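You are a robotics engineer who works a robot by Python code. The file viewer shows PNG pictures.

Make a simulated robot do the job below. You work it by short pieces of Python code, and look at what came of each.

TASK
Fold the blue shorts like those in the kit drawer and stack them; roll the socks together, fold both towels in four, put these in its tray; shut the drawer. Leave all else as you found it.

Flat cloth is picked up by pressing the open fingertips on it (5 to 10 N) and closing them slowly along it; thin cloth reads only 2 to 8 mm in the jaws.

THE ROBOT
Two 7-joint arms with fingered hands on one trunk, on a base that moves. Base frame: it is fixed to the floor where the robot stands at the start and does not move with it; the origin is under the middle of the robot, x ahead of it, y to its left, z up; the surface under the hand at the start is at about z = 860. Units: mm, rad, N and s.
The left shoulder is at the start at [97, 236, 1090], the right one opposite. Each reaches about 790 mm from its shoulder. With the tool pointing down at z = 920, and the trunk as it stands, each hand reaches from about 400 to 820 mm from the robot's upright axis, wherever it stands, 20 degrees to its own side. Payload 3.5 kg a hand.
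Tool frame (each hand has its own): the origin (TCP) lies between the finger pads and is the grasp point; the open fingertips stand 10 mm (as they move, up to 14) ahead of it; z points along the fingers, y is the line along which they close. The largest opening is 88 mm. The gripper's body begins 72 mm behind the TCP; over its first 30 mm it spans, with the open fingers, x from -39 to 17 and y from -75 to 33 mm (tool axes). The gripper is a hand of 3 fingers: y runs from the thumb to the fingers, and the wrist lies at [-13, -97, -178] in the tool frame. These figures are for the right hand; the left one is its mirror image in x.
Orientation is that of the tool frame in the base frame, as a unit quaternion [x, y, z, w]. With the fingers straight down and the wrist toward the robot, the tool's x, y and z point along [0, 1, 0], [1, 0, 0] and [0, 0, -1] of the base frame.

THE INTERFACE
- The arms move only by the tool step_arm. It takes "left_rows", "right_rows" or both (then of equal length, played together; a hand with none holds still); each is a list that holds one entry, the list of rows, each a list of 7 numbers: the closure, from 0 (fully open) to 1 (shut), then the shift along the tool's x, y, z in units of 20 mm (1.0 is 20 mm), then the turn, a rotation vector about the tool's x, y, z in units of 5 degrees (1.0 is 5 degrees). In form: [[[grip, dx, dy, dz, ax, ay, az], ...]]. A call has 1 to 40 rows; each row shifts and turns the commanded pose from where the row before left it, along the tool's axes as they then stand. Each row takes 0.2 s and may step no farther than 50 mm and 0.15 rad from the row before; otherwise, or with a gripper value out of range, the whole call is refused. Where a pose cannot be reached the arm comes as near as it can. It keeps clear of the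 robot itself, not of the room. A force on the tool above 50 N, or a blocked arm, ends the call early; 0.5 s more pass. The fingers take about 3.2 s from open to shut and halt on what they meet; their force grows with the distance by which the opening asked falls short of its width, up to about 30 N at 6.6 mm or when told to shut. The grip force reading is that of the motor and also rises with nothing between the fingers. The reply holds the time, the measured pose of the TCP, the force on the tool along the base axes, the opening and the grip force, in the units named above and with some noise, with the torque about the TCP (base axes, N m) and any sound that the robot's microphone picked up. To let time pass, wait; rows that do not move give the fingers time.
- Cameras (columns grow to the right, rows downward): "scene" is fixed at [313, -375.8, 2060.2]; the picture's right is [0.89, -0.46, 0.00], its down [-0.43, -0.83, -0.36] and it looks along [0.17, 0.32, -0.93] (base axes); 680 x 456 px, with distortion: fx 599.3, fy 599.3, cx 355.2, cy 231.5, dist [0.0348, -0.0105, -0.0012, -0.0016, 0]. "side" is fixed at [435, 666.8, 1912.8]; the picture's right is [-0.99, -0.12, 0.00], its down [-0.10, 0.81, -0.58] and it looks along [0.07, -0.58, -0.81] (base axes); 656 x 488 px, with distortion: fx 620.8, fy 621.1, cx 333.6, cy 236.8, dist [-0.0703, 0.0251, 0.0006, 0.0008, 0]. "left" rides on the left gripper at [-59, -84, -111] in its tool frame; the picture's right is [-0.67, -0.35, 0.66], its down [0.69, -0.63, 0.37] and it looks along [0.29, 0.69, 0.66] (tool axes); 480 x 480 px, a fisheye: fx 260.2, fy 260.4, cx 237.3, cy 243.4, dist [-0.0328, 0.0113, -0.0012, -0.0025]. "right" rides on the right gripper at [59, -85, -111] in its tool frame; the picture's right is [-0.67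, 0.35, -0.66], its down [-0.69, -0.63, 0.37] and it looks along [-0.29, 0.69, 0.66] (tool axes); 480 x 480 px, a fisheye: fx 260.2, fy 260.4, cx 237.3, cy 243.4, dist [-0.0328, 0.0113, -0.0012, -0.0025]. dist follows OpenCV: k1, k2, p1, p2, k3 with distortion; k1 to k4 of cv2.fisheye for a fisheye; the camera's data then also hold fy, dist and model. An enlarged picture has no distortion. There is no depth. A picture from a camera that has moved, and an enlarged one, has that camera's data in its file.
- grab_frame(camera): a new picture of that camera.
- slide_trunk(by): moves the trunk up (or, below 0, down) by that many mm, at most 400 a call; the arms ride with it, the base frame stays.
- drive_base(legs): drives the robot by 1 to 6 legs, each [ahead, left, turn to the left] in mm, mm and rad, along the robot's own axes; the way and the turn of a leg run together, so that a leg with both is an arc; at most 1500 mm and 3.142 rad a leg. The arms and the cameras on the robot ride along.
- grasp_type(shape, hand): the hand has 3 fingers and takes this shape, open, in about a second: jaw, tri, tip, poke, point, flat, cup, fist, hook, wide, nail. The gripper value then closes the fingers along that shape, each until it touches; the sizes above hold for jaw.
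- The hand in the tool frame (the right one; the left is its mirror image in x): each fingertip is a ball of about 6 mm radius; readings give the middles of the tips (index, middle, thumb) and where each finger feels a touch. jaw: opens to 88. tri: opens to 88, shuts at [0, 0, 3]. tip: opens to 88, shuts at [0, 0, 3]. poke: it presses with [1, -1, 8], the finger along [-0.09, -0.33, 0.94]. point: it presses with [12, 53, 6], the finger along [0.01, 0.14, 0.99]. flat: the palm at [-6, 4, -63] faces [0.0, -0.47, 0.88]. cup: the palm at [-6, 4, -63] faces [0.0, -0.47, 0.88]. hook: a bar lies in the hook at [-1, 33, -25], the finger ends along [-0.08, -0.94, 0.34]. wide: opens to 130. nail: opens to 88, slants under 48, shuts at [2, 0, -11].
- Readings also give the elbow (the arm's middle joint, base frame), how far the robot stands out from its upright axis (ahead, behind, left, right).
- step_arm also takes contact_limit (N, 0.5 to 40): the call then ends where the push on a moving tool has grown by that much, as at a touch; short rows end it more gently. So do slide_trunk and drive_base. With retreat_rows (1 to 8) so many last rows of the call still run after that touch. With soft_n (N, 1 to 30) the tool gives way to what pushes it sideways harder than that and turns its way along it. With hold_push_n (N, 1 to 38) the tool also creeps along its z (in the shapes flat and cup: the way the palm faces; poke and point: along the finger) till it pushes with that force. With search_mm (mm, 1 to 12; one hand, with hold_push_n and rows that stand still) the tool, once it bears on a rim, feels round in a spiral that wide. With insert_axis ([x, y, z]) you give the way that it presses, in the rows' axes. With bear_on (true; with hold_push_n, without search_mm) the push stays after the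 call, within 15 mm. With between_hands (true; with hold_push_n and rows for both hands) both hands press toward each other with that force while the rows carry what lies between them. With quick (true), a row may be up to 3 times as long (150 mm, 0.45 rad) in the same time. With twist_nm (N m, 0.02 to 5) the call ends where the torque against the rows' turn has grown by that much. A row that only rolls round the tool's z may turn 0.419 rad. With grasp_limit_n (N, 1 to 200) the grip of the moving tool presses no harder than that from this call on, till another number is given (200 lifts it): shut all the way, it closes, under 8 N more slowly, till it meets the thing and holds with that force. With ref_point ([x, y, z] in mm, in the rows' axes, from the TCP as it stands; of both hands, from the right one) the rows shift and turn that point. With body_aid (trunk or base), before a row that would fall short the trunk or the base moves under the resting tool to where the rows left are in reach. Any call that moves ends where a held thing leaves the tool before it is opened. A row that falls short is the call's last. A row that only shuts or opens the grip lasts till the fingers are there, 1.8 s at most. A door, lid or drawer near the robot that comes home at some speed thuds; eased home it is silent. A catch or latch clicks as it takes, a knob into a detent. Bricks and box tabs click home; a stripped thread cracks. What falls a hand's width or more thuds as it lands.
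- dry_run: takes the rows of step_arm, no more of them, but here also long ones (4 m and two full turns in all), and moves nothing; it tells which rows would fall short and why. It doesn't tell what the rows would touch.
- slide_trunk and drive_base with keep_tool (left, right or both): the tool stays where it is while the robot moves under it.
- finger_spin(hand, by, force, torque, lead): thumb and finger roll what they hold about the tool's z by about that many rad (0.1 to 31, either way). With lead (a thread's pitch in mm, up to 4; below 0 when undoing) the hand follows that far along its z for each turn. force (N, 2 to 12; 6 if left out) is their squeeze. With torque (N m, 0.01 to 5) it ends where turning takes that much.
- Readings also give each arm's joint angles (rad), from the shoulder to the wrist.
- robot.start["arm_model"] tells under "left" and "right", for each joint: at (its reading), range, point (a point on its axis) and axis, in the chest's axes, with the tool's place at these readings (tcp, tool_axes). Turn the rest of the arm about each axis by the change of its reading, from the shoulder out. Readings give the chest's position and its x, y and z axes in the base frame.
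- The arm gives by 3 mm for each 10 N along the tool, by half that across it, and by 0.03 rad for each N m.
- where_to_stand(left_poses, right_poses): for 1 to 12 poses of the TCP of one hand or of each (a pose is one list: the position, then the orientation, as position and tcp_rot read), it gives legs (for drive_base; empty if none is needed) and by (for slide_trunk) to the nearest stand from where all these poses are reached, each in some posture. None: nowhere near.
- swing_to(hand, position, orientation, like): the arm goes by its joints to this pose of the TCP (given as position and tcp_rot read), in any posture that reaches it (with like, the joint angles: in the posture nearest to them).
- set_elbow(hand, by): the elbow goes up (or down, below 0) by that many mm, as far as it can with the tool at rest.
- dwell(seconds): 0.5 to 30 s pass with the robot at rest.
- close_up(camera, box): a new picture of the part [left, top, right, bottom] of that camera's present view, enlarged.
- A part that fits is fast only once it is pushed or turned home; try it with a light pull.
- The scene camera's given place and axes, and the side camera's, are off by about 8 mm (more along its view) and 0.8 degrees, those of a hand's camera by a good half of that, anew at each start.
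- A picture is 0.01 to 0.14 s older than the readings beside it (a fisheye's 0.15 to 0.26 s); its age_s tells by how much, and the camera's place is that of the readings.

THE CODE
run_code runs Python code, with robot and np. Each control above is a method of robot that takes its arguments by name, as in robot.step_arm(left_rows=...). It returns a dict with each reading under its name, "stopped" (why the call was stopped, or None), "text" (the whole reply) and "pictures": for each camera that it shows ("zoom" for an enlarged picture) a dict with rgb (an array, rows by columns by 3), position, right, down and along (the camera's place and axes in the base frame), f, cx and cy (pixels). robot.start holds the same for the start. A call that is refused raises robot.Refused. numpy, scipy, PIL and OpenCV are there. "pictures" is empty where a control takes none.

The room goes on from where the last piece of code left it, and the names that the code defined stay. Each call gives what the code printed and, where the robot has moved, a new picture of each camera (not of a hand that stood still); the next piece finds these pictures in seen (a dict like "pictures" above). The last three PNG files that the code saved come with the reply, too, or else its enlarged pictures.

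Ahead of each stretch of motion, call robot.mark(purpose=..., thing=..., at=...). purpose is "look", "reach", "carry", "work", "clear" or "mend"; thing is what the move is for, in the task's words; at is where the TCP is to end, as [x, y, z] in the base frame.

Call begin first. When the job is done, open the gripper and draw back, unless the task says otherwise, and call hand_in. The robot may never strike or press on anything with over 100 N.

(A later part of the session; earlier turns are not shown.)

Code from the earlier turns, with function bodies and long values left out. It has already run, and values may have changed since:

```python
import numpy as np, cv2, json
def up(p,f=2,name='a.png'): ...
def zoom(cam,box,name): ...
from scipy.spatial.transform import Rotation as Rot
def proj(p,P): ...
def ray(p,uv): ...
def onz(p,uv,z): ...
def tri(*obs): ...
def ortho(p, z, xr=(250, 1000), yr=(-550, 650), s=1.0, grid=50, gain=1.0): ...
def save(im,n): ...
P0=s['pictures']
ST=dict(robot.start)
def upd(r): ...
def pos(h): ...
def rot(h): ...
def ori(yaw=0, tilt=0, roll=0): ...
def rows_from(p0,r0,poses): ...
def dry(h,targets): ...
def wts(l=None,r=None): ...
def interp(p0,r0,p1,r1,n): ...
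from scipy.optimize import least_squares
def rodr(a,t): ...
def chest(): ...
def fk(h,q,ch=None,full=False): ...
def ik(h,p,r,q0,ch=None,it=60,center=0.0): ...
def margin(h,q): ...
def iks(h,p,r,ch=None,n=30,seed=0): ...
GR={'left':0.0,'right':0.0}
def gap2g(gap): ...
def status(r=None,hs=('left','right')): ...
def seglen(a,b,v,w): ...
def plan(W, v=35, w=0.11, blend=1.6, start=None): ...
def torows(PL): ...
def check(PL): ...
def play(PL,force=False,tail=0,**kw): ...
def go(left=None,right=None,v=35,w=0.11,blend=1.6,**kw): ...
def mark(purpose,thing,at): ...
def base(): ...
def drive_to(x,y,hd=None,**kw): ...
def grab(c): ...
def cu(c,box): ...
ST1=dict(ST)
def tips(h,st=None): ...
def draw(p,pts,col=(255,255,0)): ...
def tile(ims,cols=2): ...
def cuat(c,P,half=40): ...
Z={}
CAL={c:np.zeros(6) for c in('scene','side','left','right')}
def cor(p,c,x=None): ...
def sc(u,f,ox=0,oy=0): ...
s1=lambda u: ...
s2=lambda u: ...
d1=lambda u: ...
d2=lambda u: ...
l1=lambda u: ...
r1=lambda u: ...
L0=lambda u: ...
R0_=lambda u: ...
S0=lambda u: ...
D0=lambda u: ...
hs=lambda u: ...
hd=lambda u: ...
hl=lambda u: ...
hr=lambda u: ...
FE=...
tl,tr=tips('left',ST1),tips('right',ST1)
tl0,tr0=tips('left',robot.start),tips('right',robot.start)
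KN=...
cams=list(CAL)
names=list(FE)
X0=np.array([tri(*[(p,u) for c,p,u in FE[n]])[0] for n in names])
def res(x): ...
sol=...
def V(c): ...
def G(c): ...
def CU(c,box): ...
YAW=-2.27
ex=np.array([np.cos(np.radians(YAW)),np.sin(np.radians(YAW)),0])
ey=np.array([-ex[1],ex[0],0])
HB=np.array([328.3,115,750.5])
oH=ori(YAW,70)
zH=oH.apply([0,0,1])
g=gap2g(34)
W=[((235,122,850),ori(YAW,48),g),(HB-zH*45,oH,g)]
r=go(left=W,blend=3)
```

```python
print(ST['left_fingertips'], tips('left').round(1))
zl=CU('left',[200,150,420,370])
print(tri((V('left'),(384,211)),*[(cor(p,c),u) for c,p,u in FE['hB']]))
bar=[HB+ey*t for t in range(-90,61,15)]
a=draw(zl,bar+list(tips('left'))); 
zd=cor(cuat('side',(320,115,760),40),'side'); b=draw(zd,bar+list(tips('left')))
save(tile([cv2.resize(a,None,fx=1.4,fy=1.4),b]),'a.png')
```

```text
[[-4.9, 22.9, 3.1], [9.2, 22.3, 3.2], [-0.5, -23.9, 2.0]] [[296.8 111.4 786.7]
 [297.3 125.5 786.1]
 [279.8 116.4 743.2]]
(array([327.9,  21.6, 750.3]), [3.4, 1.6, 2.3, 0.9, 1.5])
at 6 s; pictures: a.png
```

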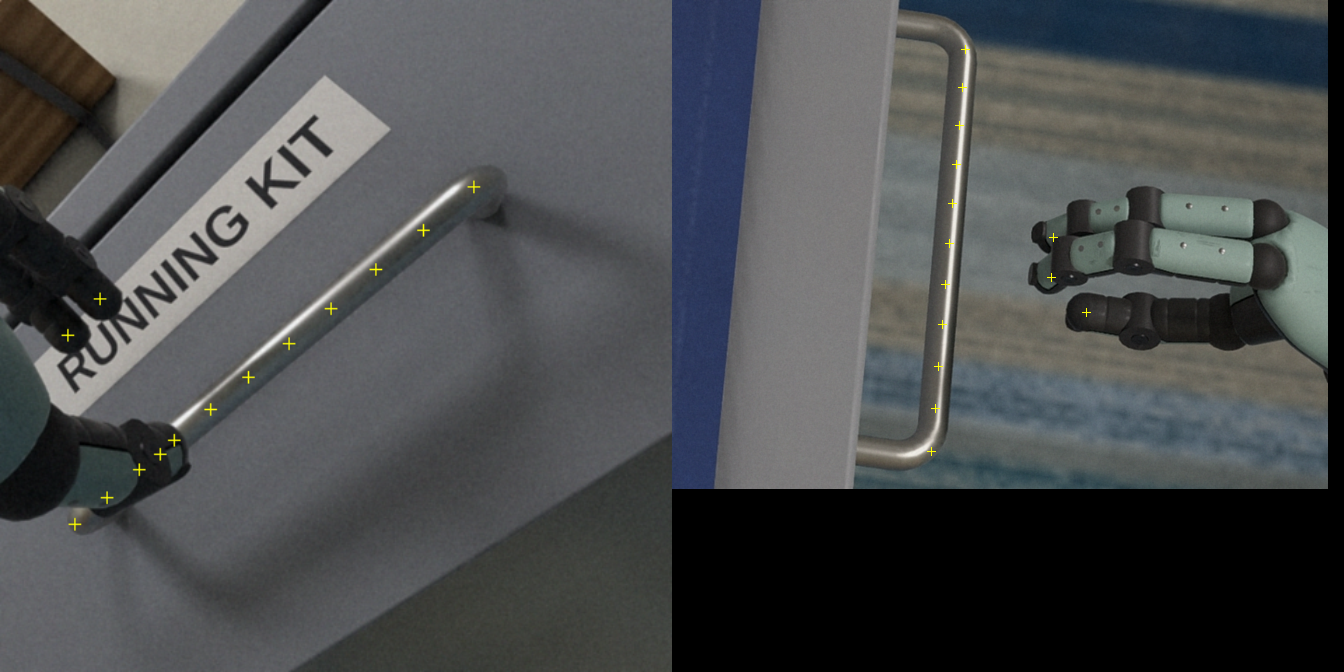

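```python
def grip(h,g,n=1,**kw):
    r=upd(robot.step_arm(**{h+'_rows':[[[float(g),0,0,0,0,0,0]]*n]},**kw)); GR[h]=g; return r
mark('reach','kit drawer handle',HB+zH*7)
r=go(left=[(HB+zH*7,oH,g)],v=12); status(r,['left'])
if not r['stopped']:
    r=grip('left',1.0,2); status(r,['left']); print(r['text'])
```

```text
stopped: None | t 7.9 {"left joints allow a turn about the tool's z of": [4.363, -2.443]}
left p [334.5, 114.4, 748.5] F [1.6, 0.3, 0.0] gap 34.3 gf 0.1 q [0.58, 0.71, -0.87, 1.35, -1.3, -1.1, 2.74] el [-81.0, 270.0, 859.0]
base [-292.7, -130.9, -0.001] trunk [-167.0, 287.0]
stopped: None | t 10.2 {'left_mean force': [3.26, 0.0, 0.71], 'left_touch': [[-4.5, 4.1, -5.5], [6.5, 0.9, -3.1], [-0.6, -3.5, -4.9]], 'right_mean force': [-0.9, -0.88, -0.07], "left joints allow a turn about the tool's z of": [4.363, -2.443]}
left p [337.5, 114.5, 747.2] F [9.2, -0.7, 1.7] gap 0.0 gf 29.8 q [0.58, 0.71, -0.87, 1.34, -1.3, -1.09, 2.74] el [-79.0, 269.0, 859.0]
base [-292.6, -130.9, -0.001] trunk [-167.0, 287.0]
time: 10.2
left_position: [337.5, 114.5, 747.2]
left_tcp_rot: [0.592, 0.568, 0.397, 0.412]
left_ft_force: [9.2, -0.7, 1.7]
left_mean force: [3.26, 0.0, 0.71]
left_torque: [-0.12, 0.09, -0.2]
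left_finger_gap: 0.0
left_grasp_force: 29.8
left_shape: jaw
left_fingertips: [[-5.3, 2.3, 2.4], [8.0, -1.3, 2.7], [-1.2, -5.0, 0.3]]
left_touch: [[-4.5, 4.1, -5.5], [6.5, 0.9, -3.1], [-0.6, -3.5, -4.9]]
left_joint angles: [0.585, 0.707, -0.874, 1.339, -1.302, -1.094, 2.742]
left_elbow: [-79.0, 269.0, 859.0]
right_position: [242.7, -230.3, 1070.4]
right_tcp_rot: [0.708, 0.707, -0.001, -0.001]
right_ft_force: [-0.6, -1.3, 0.0]
right_mean force: [-0.9, -0.88, -0.07]
right_torque: [0.23, -0.12, 0.31]
right_finger_gap: 87.7
right_grasp_force: 0.1
right_shape: jaw
right_fingertips: [[5.6, 48.4, 1.6], [-8.3, 50.3, 3.0], [0.3, -50.6, 1.2]]
right_joint angles: [2.058, 1.072, -1.319, 1.906, -2.304, 1.758, -2.367]
right_elbow: [39.0, -511.0, 1222.0]
left joints allow a turn about the tool's z of: [4.363, -2.443]
trunk travel left (down, up): [-167.0, 287.0]
robot x, y, heading: [-292.6, -130.9, -0.001]
stands out: [640.0, 260.0, 480.0, 440.0]
chest position: [-253.2, -130.9, 1086.6]
chest axes: [[0.9754, -0.0017, -0.2206], [0.0017, 1.0, -0.0005], [0.2206, 0.0001, 0.9754]]
at 10 s; pictures: scene, left, side
```

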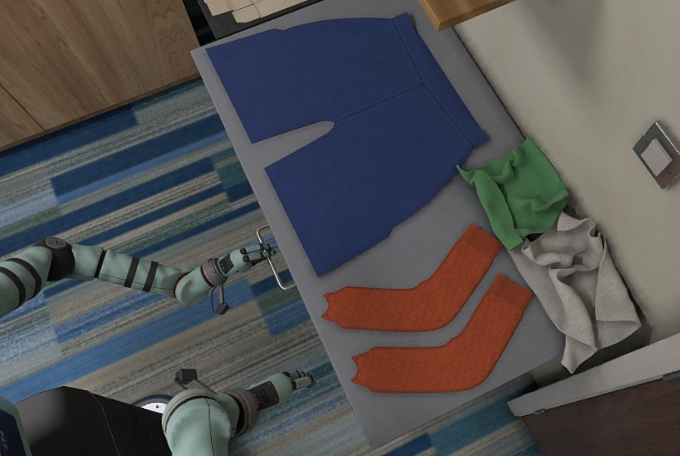

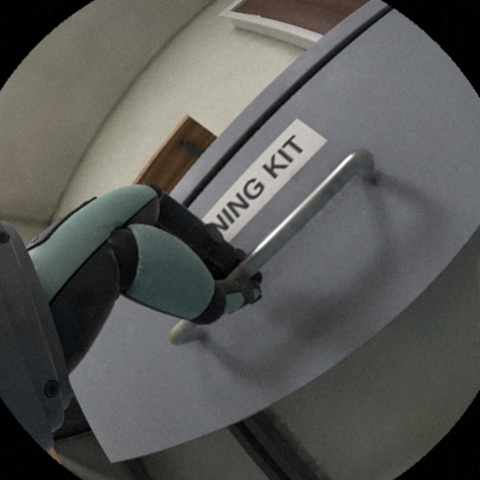

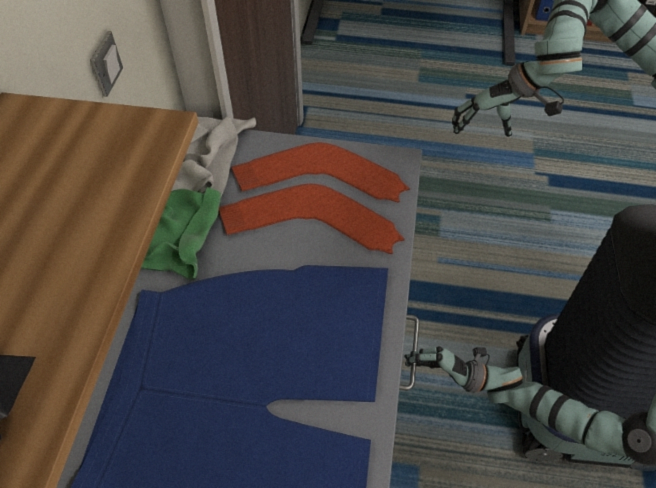

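```python
HP0=pos('left').copy()
mark('work','kit drawer',HP0-ex*270)
r=go(left=[(HP0-ex*15,rot('left'),1),(HP0-ex*270,rot('left'),1)],v=16,soft_n=10); status(r,['left'])
```

```text
stopped: None | t 14.3 {'left_touch': [[-5.1, 4.6, -5.2], [7.9, 1.5, -3.1], [-1.6, -4.8, -4.7]], "left joints allow a turn about the tool's z of": [1.745, -0.873]}
left p [68.5, 125.3, 746.5] F [13.3, -1.0, 0.9] gap 0.0 gf 29.9 q [-0.11, 0.91, -0.86, 1.97, -1.48, -1.43, 2.71] el [-274.0, 334.0, 885.0]
base [-292.7, -130.9, -0.001] trunk [-167.0, 287.0]
at 14 s; pictures: scene, left, side
```

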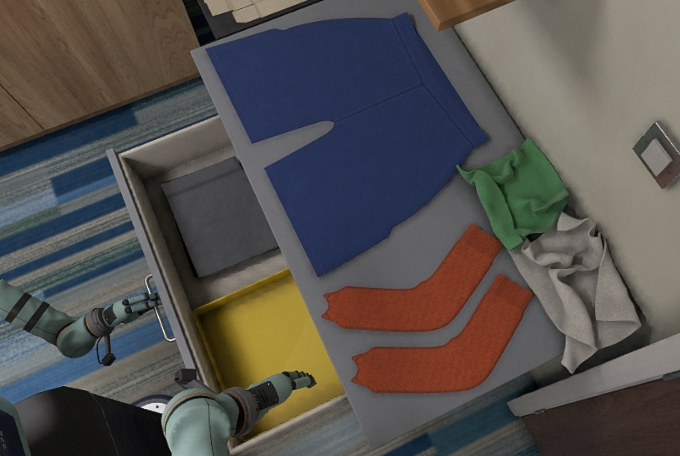

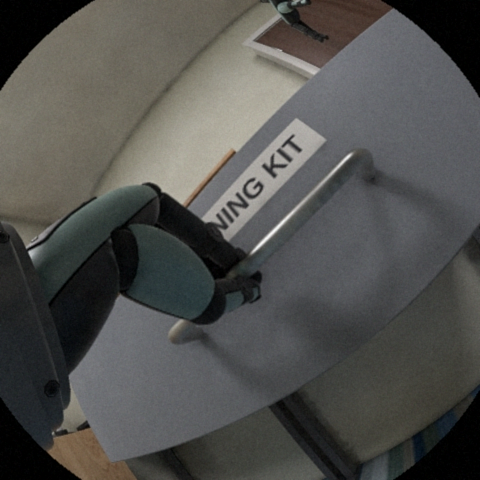

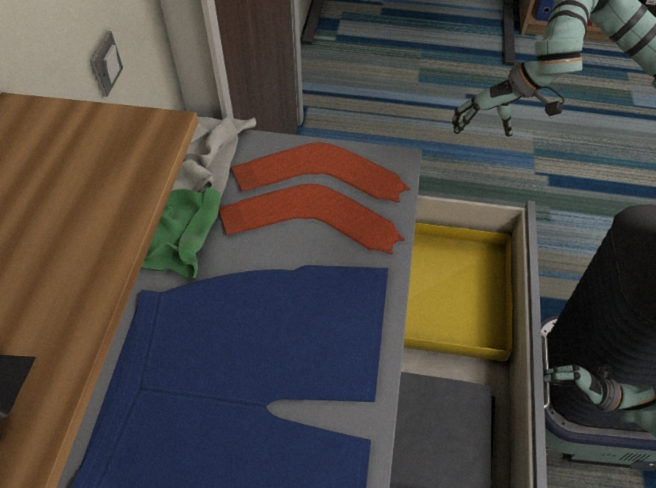

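```python
mark('work','kit drawer',HP0-ex*365)
r=go(left=[(HP0-ex*365,rot('left'),1)],v=10,contact_limit=14); status(r,['left'])
a=CU('scene',[110,120,350,330]); b=CU('side',[370,330,560,488])
save(np.clip(a['rgb']*1.6,0,255).astype(np.uint8),'a.png'); save(np.clip(b['rgb']*1.8,0,255).astype(np.uint8),'b.png')
```

```text
stopped: None | t 18.7 {'left_touch': [[-4.3, 2.9, -5.5], [7.7, 1.0, -3.3], [-0.7, -3.8, -5.4]], "left joints allow a turn about the tool's z of": [2.094, -0.175]}
left p [-27.3, 129.1, 746.6] F [15.2, -3.0, 1.0] gap 0.0 gf 29.6 q [-0.34, 0.94, -0.9, 2.0, -1.61, -1.61, 2.84] el [-332.0, 336.0, 913.0]
base [-292.7, -130.9, -0.001] trunk [-167.0, 287.0]
at 19 s; pictures: scene, left, side, a.png, b.png
```

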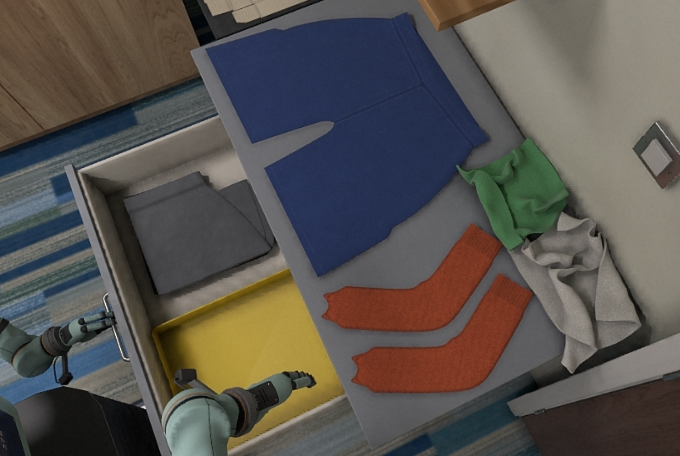

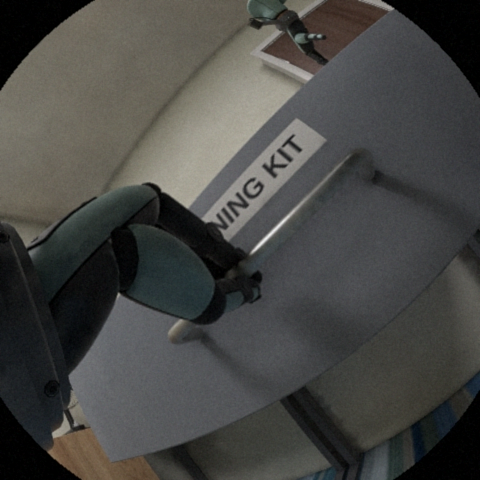

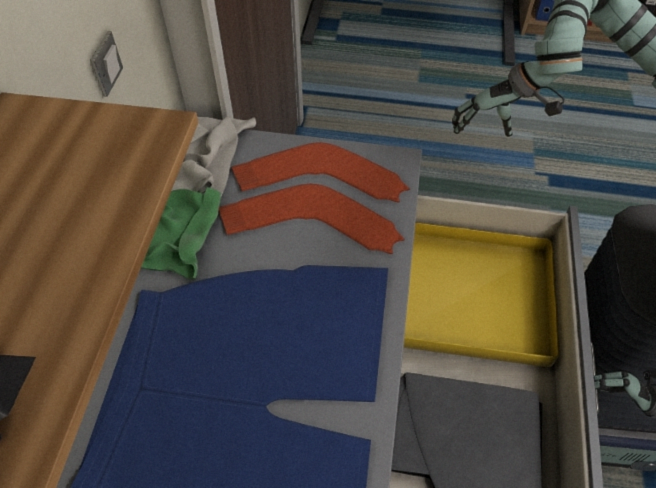

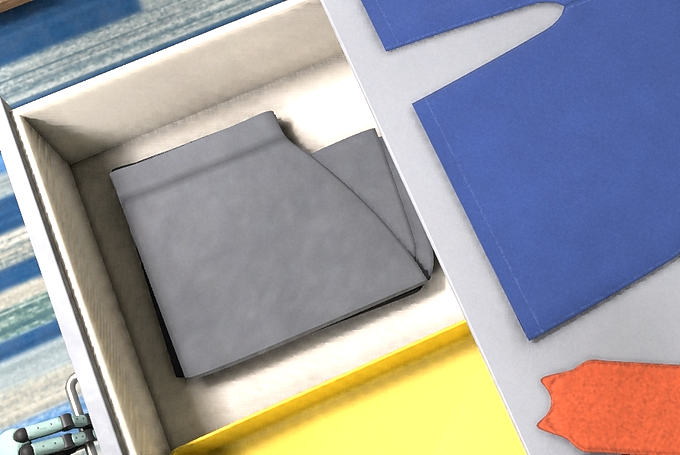

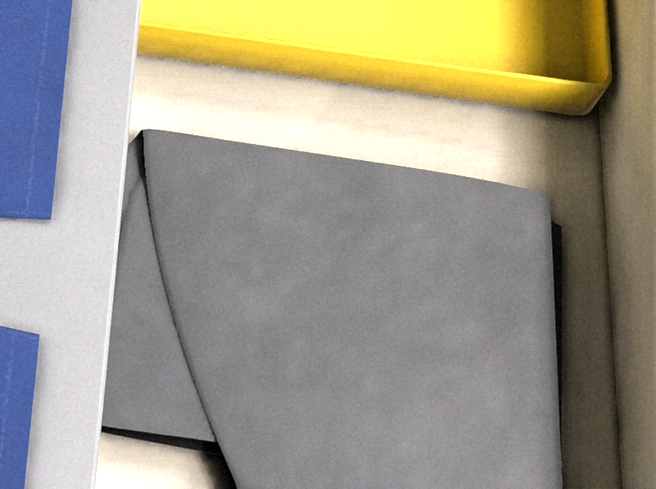

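```python
PD={c:V(c) for c in seen}; ZD=dict(a=a,b=b)
def gam(im,g=1.8): return np.clip(im.astype(float)*g,0,255).astype(np.uint8)
q=[CU('scene',[190,160,290,227]),CU('scene',[200,205,300,272]),CU('scene',[115,170,215,237]),CU('scene',[135,240,235,307])]
save(tile([gam(x['rgb'],2.0) for x in q]),'a.png')
q2=[CU('side',[380,360,460,420]),CU('side',[380,428,460,488]),CU('side',[490,360,570,420]),CU('side',[490,428,570,488])]
save(tile([gam(x['rgb'],2.2) for x in q2]),'b.png')
print('grey fold corner far',tri((a,(427,277)),(b,(143,130))))
print('grey fold corner near',tri((a,(187,372)),(b,(548,193))))
print('black corner',tri((a,(176,376)),(b,(561,226))))
print('tray corner',tri((PD['scene'],(153,331)),(PD['side'],(554,366))))
print('front top corner -y',onz(PD['side'],(577,208),830),' +y',onz(PD['scene'],(65,166),830))
save(np.hstack([ortho(PD['scene'],700,(-60,420),(-320,560),0.8,gain=1.6),ortho(PD['side'],700,(-60,420),(-320,560),0.8,gain=1.7)]),'c.png')
```

```text
grey fold corner far (array([342.9, 132.2, 720.3]), [0.5, 0.5])
grey fold corner near (array([ 74.4, 150.2, 730.6]), [0.6, 0.6])
black corner (array([ 58.7, 161.6, 704.8]), [0.3, 0.3])
tray corner (array([ 27.7,  78.5, 711.3]), [1.8, 1.8])
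front top corner -y [ -18.51163501 -260.57820672  830.        ]  +y [ 11.3915191  486.29358244 830.        ]
at 19 s; pictures: a.png, b.png, c.png
```

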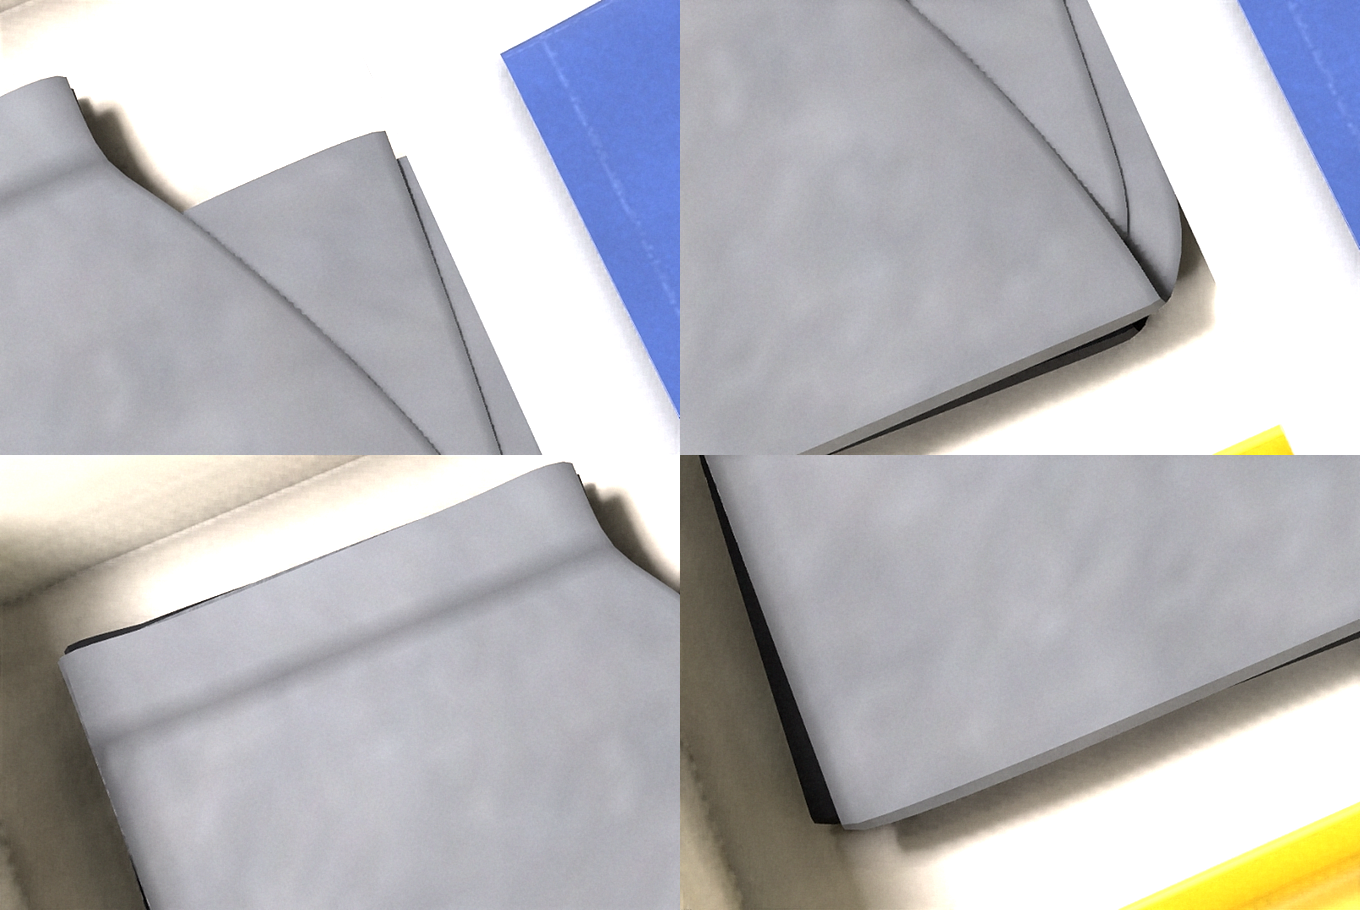

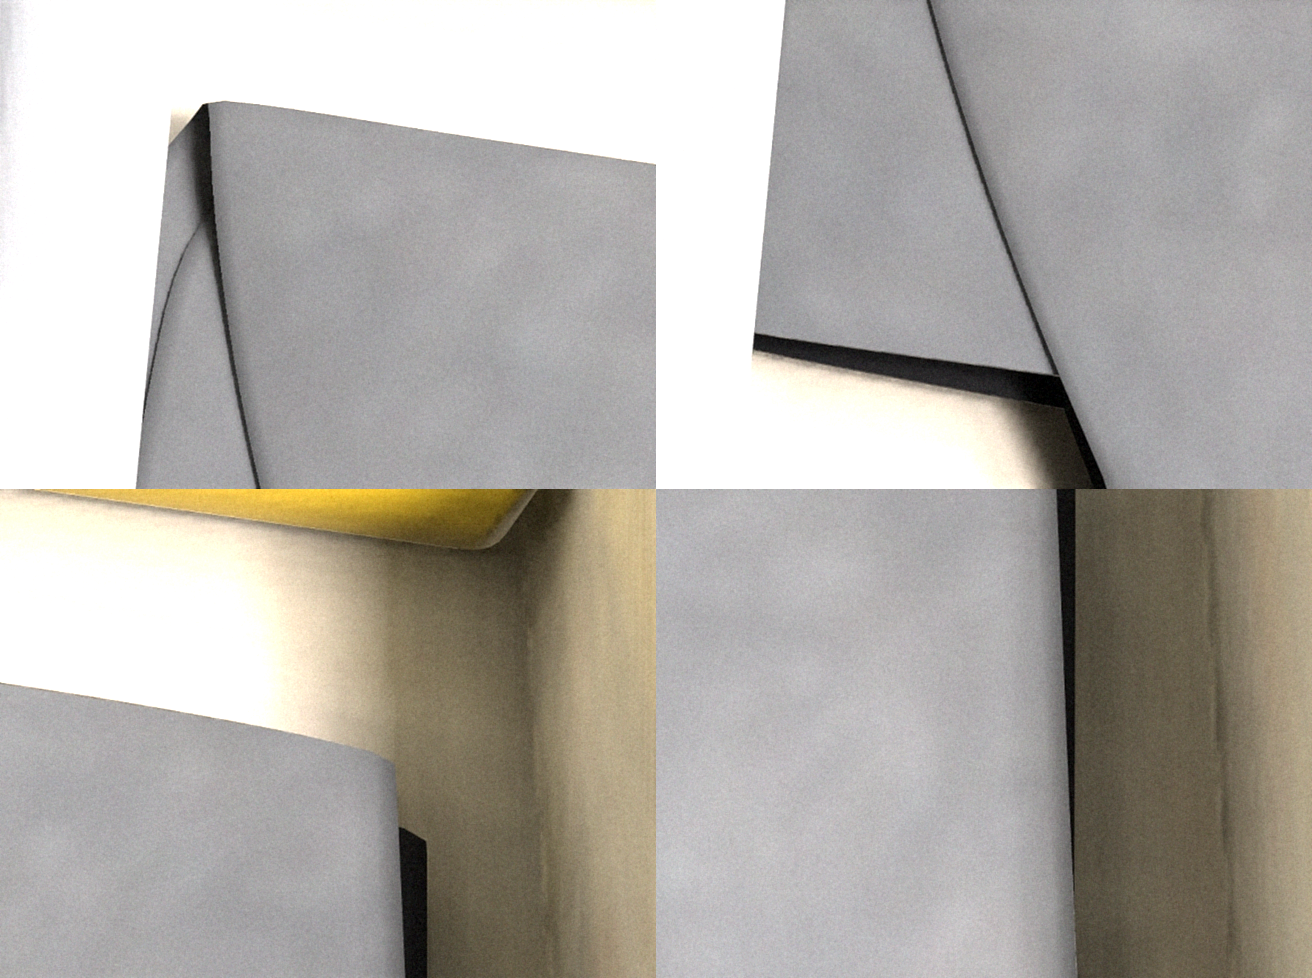

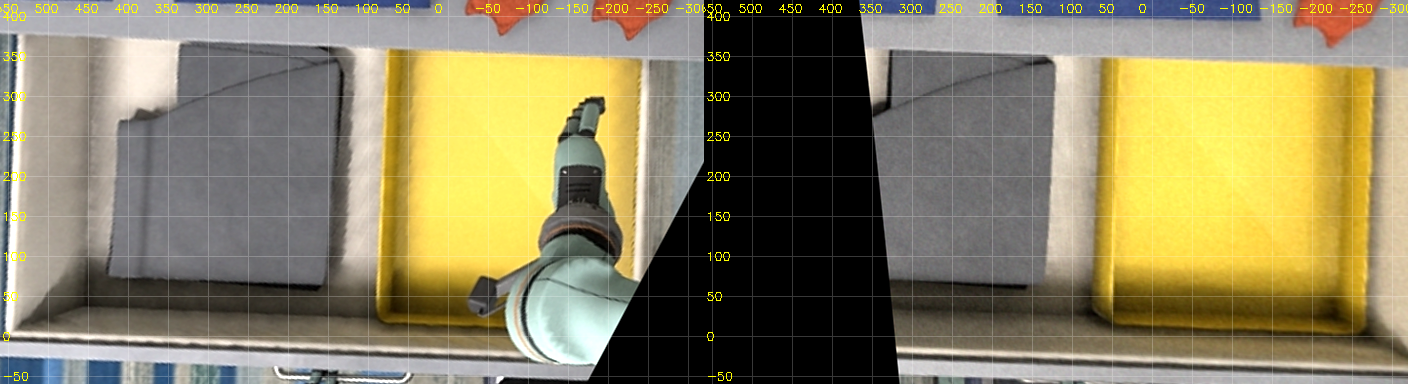

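```python
a=CU('scene',[105,150,305,320]); b=CU('side',[370,355,560,488])
save(np.hstack([ortho(a,724,(20,390),(90,470),1.8,grid=50,gain=1.6),ortho(b,724,(20,390),(90,470),1.8,grid=50,gain=1.7)]),'a.png')
print('hem corner inner crossing',tri((q[0],(186,211)),(q2[1],(1057-656,374))))
for nm,p,u,z in [('waist outer',q[0],(66,77),728),('waist spine',q[2],(60,657-455),728),('hem outer top',q[0],(385,131),715),('hem outer low',q[0],(406,157),708),('fold outer',q[1],(1163-680,299),722),('fold spine',q[3],(845-680,824-455),728)]: print(nm,onz(p,u,z).round())
print('floor line',tri((PD['scene'],(104,196)),(PD['scene'],(104,196.01)))[0] if 0 else '')
for z in (660,680,700): print(z,onz(q2[2],(525,100),z).round(), onz(ZD['a'],(72,165),z).round())
save(ortho(cor(Z['s1'],'scene'),864,(360,930),(-60,640),1.6,gain=1.5),'b.png')
```

```text
hem corner inner crossing (array([288. , 330.4, 714.1]), [1.5, 1.5])
waist outer [272. 393. 728.]
waist spine [ 81. 406. 728.]
hem outer top [366. 325. 715.]
hem outer low [369. 316. 708.]
fold outer [343. 129. 722.]
fold spine [ 71. 146. 728.]
floor line 
660 [ 12.  68. 660.] [ 33. 477. 660.]
680 [ 19.  77. 680.] [ 37. 465. 680.]
700 [ 25.  87. 700.] [ 41. 453. 700.]
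at 19 s; pictures: a.png, b.png
```

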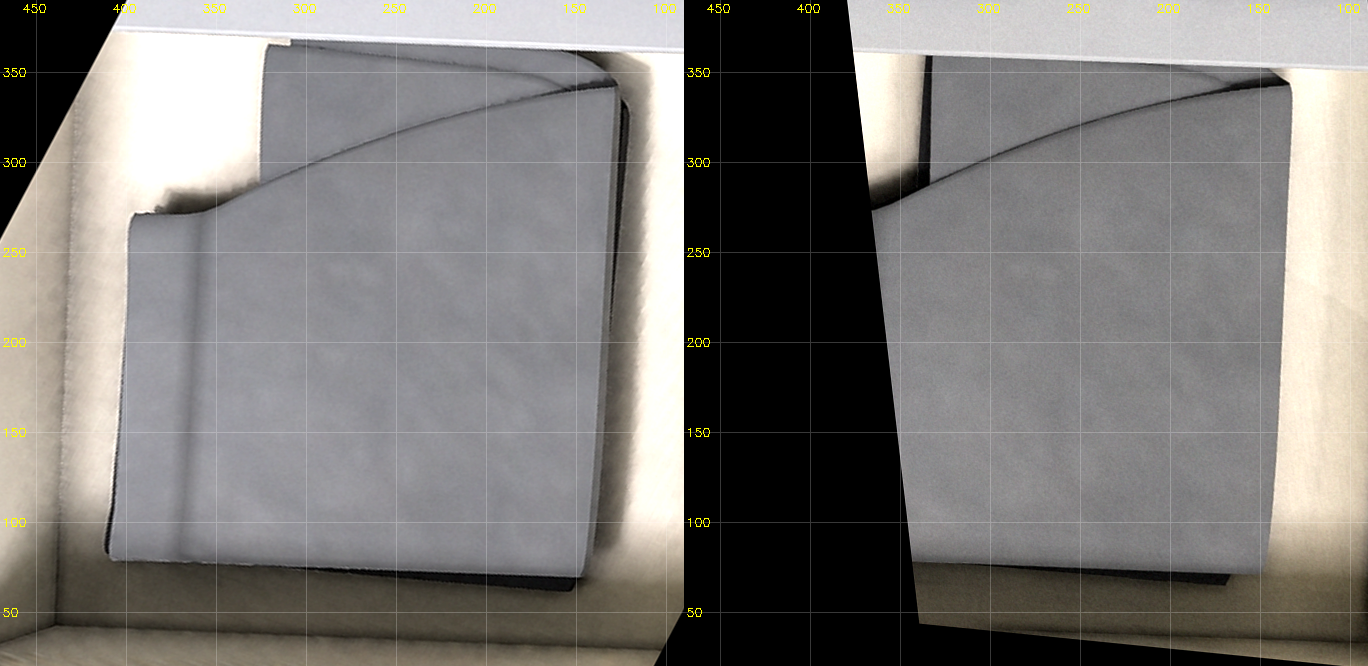

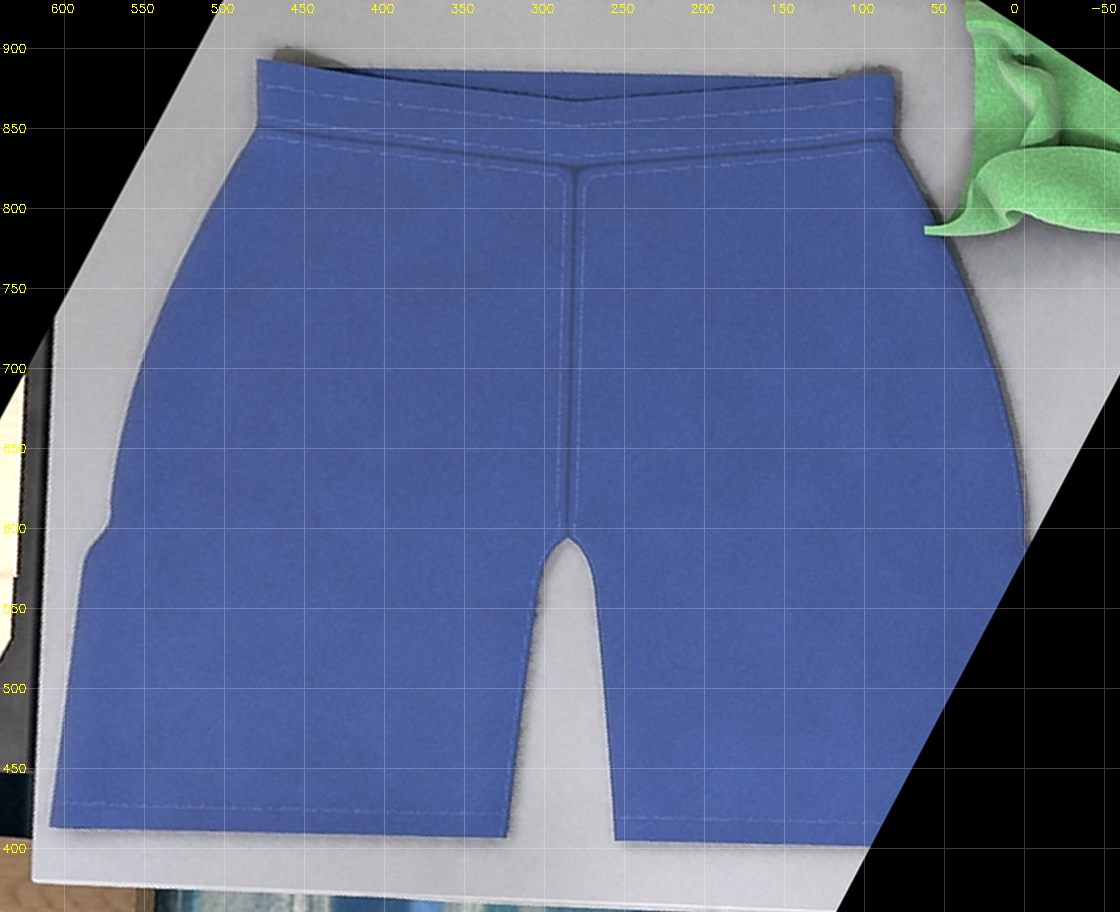

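```python
mark('work','kit drawer',HP0)
r=go(left=[(HP0-ex*14,rot('left'),1)],v=22,soft_n=10); status(r,['left'])
r=go(left=[(HP0+ex*12,rot('left'),1)],v=5,contact_limit=12); status(r,['left'])
zd=cor(cuat('side',(340,115,780),50),'side'); save(zd['rgb'],'a.png')
```

```text
stopped: None | t 22.7 {'left_touch': [None, None, [0.4, -9.3, -22.7]], "left joints allow a turn about the tool's z of": [4.363, -2.269]}
left p [317.0, 115.7, 745.9] F [-8.5, -1.2, -7.3] gap 0.0 gf 29.7 q [0.48, 0.68, -0.76, 1.4, -1.42, -1.03, 2.71] el [-106.0, 269.0, 845.0]
base [-292.7, -130.9, -0.001] trunk [-167.0, 287.0]
stopped: None | t 24.8 {'left_touch': [None, None, [0.2, -9.4, -23.1]], "left joints allow a turn about the tool's z of": [4.538, -2.443]}
left p [349.0, 114.4, 746.1] F [-8.7, -1.0, -7.4] gap 0.0 gf 30.0 q [0.57, 0.64, -0.77, 1.27, -1.44, -1.01, 2.76] el [-81.0, 255.0, 848.0]
base [-292.7, -130.9, -0.001] trunk [-167.0, 287.0]
at 25 s; pictures: scene, left, side, a.png
```

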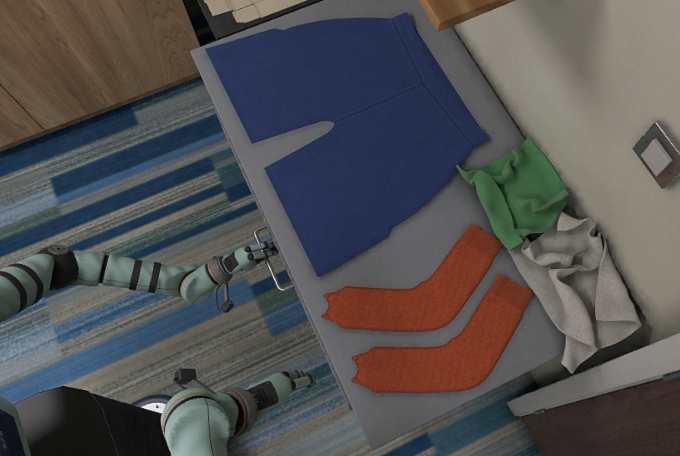

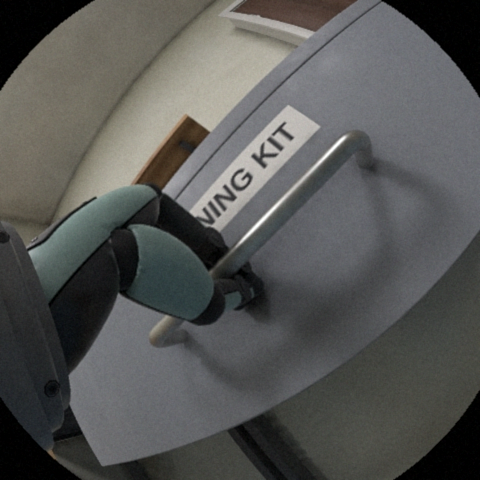

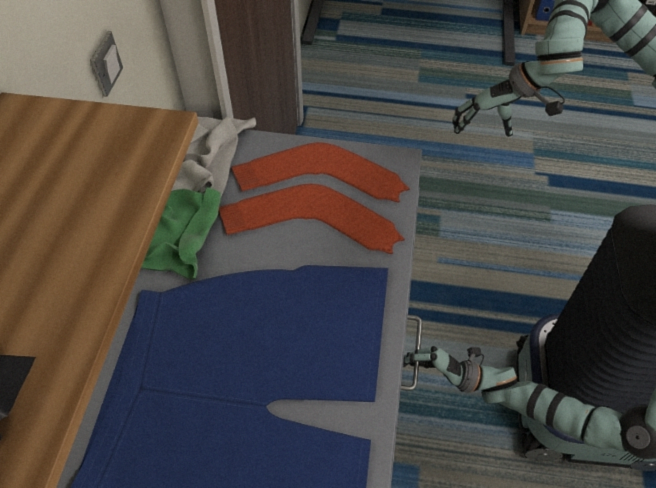

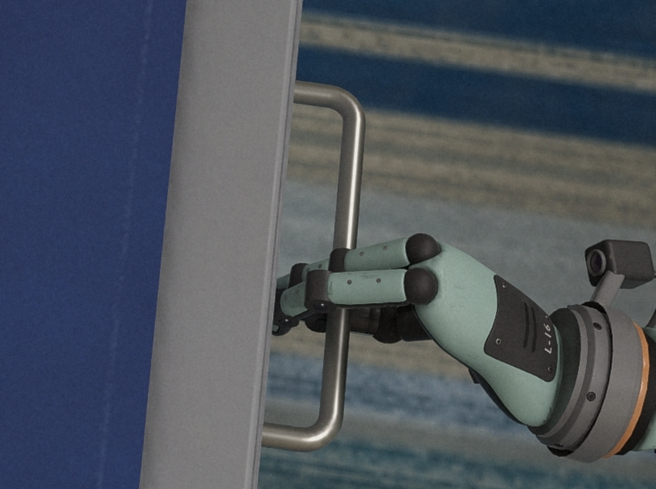

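```python
r=go(left=[(pos('left')+ex*14,rot('left'),1)],v=5,contact_limit=10); status(r,['left'])
HHOME=pos('left').copy()
mark('clear','kit drawer handle',[190,170,1000])
g=gap2g(36)
r=grip('left',g); status(r,['left'])
r=go(left=[(HB-zH*45,oH,g),((215,135,850),ori(0,50),g),((200,170,1000),ori(0,10),g)],blend=2.5); status(r,['left'])
```

```text
STOP stopped in row 5 (left hand): the force on the tool changed by as much as was asked; the commanded pose now lies on the row's line, as far along as the tool got
stopped: stopped in row 5 (left hand): the force on the tool changed by as much as was asked; the commanded pose now lies on the row's line, as far along as the tool got | t 26.3 {'left_touch': [None, None, [0.7, -8.3, -23.5]], "left joints allow a turn about the tool's z of": [4.538, -2.443], 'heard': 'thud', 'stopped in row 5 (left hand)': "the force on the tool changed by as much as was asked; the commanded pose now lies on the row's line, as far along as the tool got"}
left p [354.2, 114.0, 744.7] F [-0.8, -0.4, 0.8] gap 0.0 gf 30.3 q [0.59, 0.63, -0.78, 1.24, -1.45, -1.0, 2.78] el [-76.0, 250.0, 849.0]
base [-292.5, -130.9, -0.001] trunk [-168.0, 287.0]
stopped: None | t 28.8 {'left_mean force': [-6.54, -0.53, -1.89], 'left_touch': [[-4.6, 27.7, 4.9], [8.3, 24.9, 5.8], None], 'right_mean force': [-0.09, -0.13, 0.37], "left joints allow a turn about the tool's z of": [4.538, -2.443]}
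left p [346.4, 113.6, 743.7] F [-17.2, -0.9, -4.0] gap 40.5 gf 0.0 q [0.57, 0.63, -0.78, 1.25, -1.46, -1.02, 2.78] el [-80.0, 251.0, 847.0]
base [-292.9, -131.0, -0.001] trunk [-168.0, 287.0]
stopped: None | t 32.3 {"left joints allow a turn about the tool's z of": [1.92, -0.873]}
left p [210.4, 169.8, 1003.2] F [1.0, 0.4, -1.0] gap 37.1 gf 0.0 q [0.89, 1.61, -0.36, 2.25, 1.56, -1.47, 1.43] el [-108.0, 392.0, 1115.0]
base [-292.7, -130.9, -0.001] trunk [-168.0, 287.0]
at 32 s; pictures: scene, left, side
```

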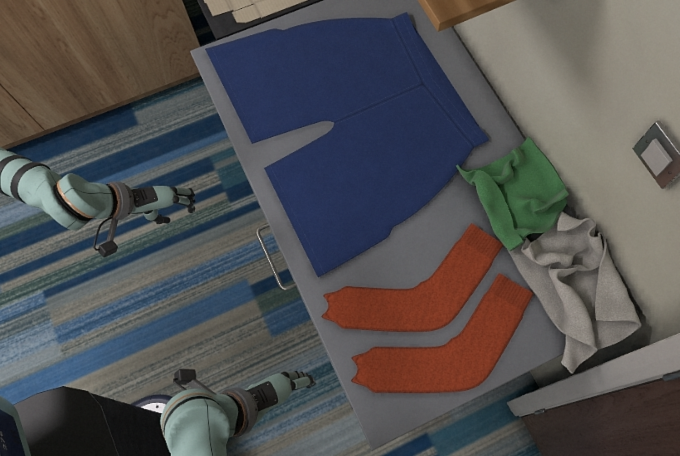

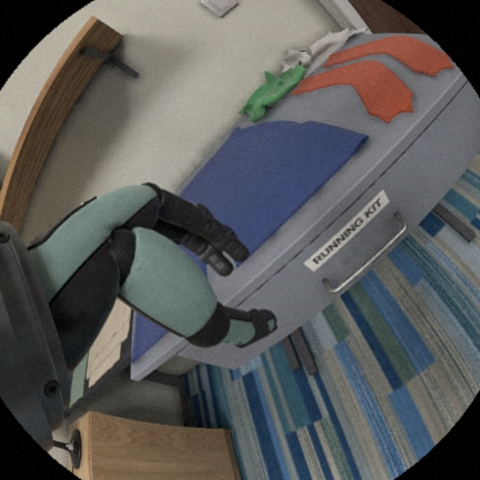

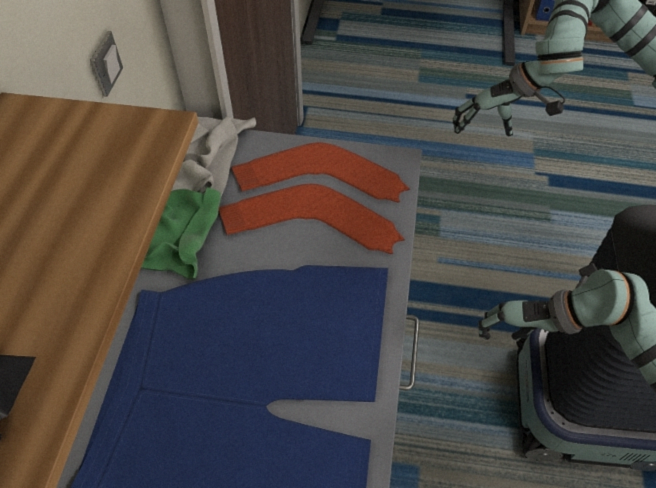

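```python
CH0=(np.array(ST['chest position'])-np.r_[base()[:2],0],np.array(ST['chest axes']).T)
mark('reach','blue shorts',[440,0,900])
r=upd(robot.slide_trunk(by=-80)); status(r); print(ST['chest position'],ST['chest axes'],ST['stands out'])
for h in('left','right'): print(fk(h,ST[h+'_joint angles'],full=True)[2][1].round()-np.r_[base()[:2],0].round())
```

```text
stopped: None | t 33.9 {}
left p [208.8, 168.9, 925.2] F [2.0, 0.0, -1.3] gap 37.1 gf 0.0 q [0.92, 2.0, -0.32, 2.37, 1.62, -1.17, 1.44] el [-126.0, 381.0, 1103.0]
right p [239.1, -230.7, 993.5] F [0.8, -0.9, -0.2] gap 87.7 gf 0.1 q [2.35, 1.17, -1.41, 2.02, -2.21, 1.78, -2.3] el [57.0, -518.0, 1152.0]
base [-292.7, -131.0, -0.001] trunk [-88.0, 367.0]
[-216.3, -131.0, 993.6] [[0.9372, -0.0017, -0.3489], [0.0016, 1.0, -0.0005], [0.3489, -0.0001, 0.9372]] [600.0, 260.0, 590.0, 450.0]
[128. 237. 983.]
[ 135. -231. 1007.]
at 34 s; pictures: scene, right, left, side
```

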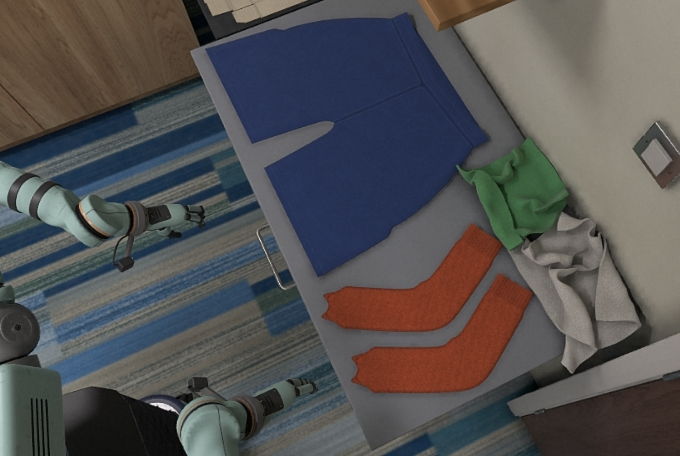

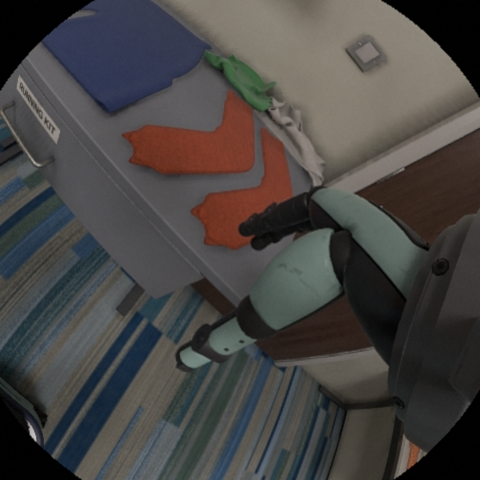

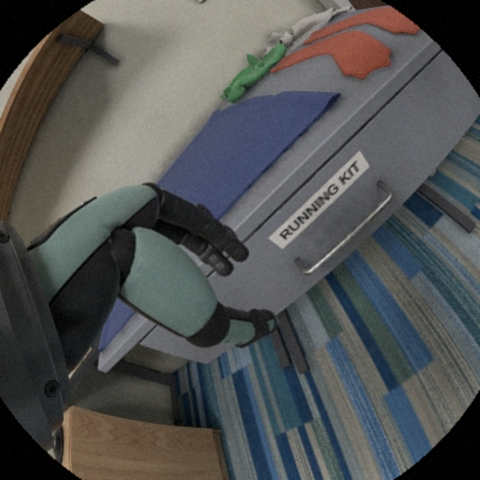

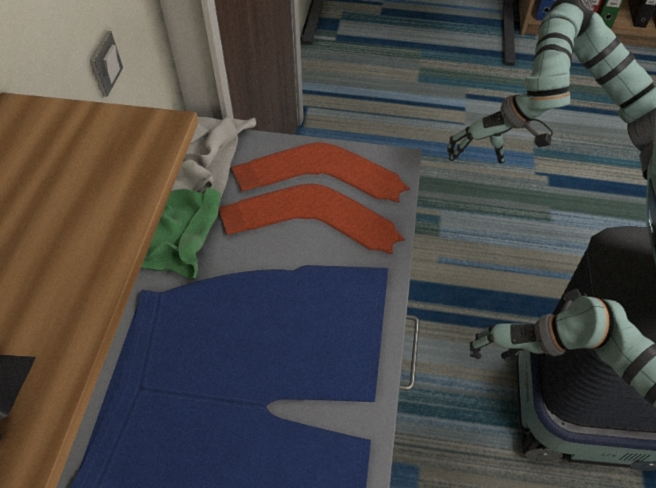

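```python
CH1=(np.array(ST['chest position'])-np.r_[base()[:2],0],np.array(ST['chest axes']).T)
def chest_at(x,y,hd,tr=-80):
    f=tr/-80.; c=CH0[0]+(CH1[0]-CH0[0])*f; pit=12.72+(20.42-12.72)*f
    Rz=Rot.from_euler('z',hd,degrees=True).as_matrix()
    return np.array([x,y,0])+Rz@c, Rz@Rot.from_euler('y',pit,degrees=True).as_matrix()
def spheres(h,q,ch):
    p,R,pts,ax=fk(h,q,ch,True); sx=1 if h=='right' else -1; S=[]
    def seg(a,b,r,n):
        for t in np.linspace(0,1,n): S.append([*(a+(b-a)*t),r])
    seg(pts[1],pts[3],50,6); seg(pts[3],pts[5],45,6); S.append([*pts[5],58]); S.append([*pts[6],55])
    w=p+R@np.array([-13*sx,-55,-125]); S.append([*w,42]); S.append([*(p+R@np.array([-5*sx,-15,-80])),32]); S.append([*(p+R@np.array([0,0,-35])),28]); S.append([*(p+R@np.array([59*sx,-90,-118])),26])
    return np.array(S)
def clear2(a,b): return float((np.linalg.norm(a[:,None,:3]-b[None,:,:3],axis=2)-a[:,None,3]-b[None,:,3]).min())
def clear_env(S):
    S=S[np.r_[0:len(S)-2,len(S)-1]]
    d=np.hypot(np.maximum(0,(355+0.04*S[:,1])-S[:,0]),np.maximum(0,S[:,2]-860))-S[:,3]
    sh=np.linalg.norm(np.maximum(0,np.stack([680-S[:,0],85-S[:,1],1320-S[:,2]],1)),axis=1)-S[:,3]
    return float(min(d.min(),sh.min(),(960-S[:,0]-S[:,3]).min()))
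QB=np.array([1.7,1.0,-1.5,1.5,1.7,-1.1,0.7])
def best(h,p,o,ch,q0=QB):
    q,e=ik(h,p,o,q0,ch,60,0.2); return q,e
import itertools,time
t0=time.time()
Fs,Fe,Ns,Ne=np.array([858,95,863.]),np.array([863,464,868.]),np.array([422,-12,863.]),np.array([434,590,868.])
def scan(hF,hN,F,N,oF,oN,ys,hds,x=100):
    for hd in hds:
        line=''
        for y in ys:
            ch=chest_at(x,y,hd); qf,ef=best(hF,F,oF,ch); qn,en=best(hN,N,oN,ch)
            if ef>1 or en>1: line+='  %4s%4s'%('F%d'%min(ef,99) if ef>1 else '','N' if en>1 else '')
            else:
                a,b=spheres(hF,qf,ch),spheres(hN,qn,ch); line+='  ok%3d/%2d'%(clear2(a,b),min(clear_env(a),clear_env(b),99))
        print('%4d'%hd,line)
ys=[0,100,200,300,400,500,600,700]
print(ys)
print('opt2 start');scan('left','right',Fs,Ns,ori(-65),ori(70),ys,[15,0,-15,-30,-45])
print('opt2 end');scan('left','right',Fe,Ne,ori(-75,15,0),ori(90),ys,[15,0,-15,-30,-45])
print('opt1 start');scan('right','left',Fs,Ns,ori(65),ori(-90),ys,[45,30,15,0,-15])
print('opt1 end');scan('right','left',Fe,Ne,ori(65,0,20),ori(-90),ys,[45,30,15,0,-15]); print(time.time()-t0)
```

```text
[0, 100, 200, 300, 400, 500, 600, 700]
opt2 start
  15    F86   N   F99   N   F99   N   F99   N   F99   N   F99   N   F99   N   F99   N
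   0    F15   N   F25   N   F68   N   F99       F99       F99       F99   N   F99   N
 -15   ok173/50  ok253/50  ok306/50   F35       F99       F99       F99   N   F99   N
 -30   ok111/50  ok200/50  ok292/50  ok332/50   F19       F99       F99       F99   N
 -45   ok 42/50  ok131/50  ok226/50  ok320/50  ok332/50   F19       F99       F99   N
opt2 end
  15    F99   N   F99   N   F99       F99       F99       F99       F99   N   F99   N
   0    F99   N   F89   N   F42       F21       F17       F38       F79       F99   N
 -15    F99   N   F65   N         N  ok-60/35  ok-14/29  ok 51/32  ok102/49   F40    
 -30    F99   N   F75   N   F59   N         N  ok-34/49  ok 25/45  ok 98/37  ok160/40
 -45    F99   N   F52   N   F13   N         N         N    F7      ok 51/49  ok129/49
opt1 start
  45   ok 28/50  ok-38/50         N         N         N   F50   N   F99   N   F99   N
  30   ok 80/50  ok  9/50  ok-43/50         N   F30   N   F55   N   F93   N   F99   N
  15   ok 97/50  ok 41/50  ok-19/50  ok-63/50         N   F50   N   F99   N   F99   N
   0    F64       F22        F6       F12       F32   N   F74   N   F99   N   F99   N
 -15    F99   N   F99       F84       F84       F98       F99   N   F99   N   F99   N
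opt1 end
  45    F99   N   F32   N  ok368/14  ok302/14  ok210/14   F28       F22       F34    
  30    F99   N   F99   N   F39      ok326/14  ok267/14  ok185/14  ok 98/14   F18    
  15    F99   N   F99   N   F99       F64       F27        F9       F12       F39    
   0    F99   N   F99   N   F99       F99       F99   N   F74   N   F74       F86    
 -15    F99   N   F99   N   F99   N   F99   N   F99   N   F99   N   F99   N   F99    
3.0383639335632324
at 34 s; pictures: none, as the robot has not moved
```

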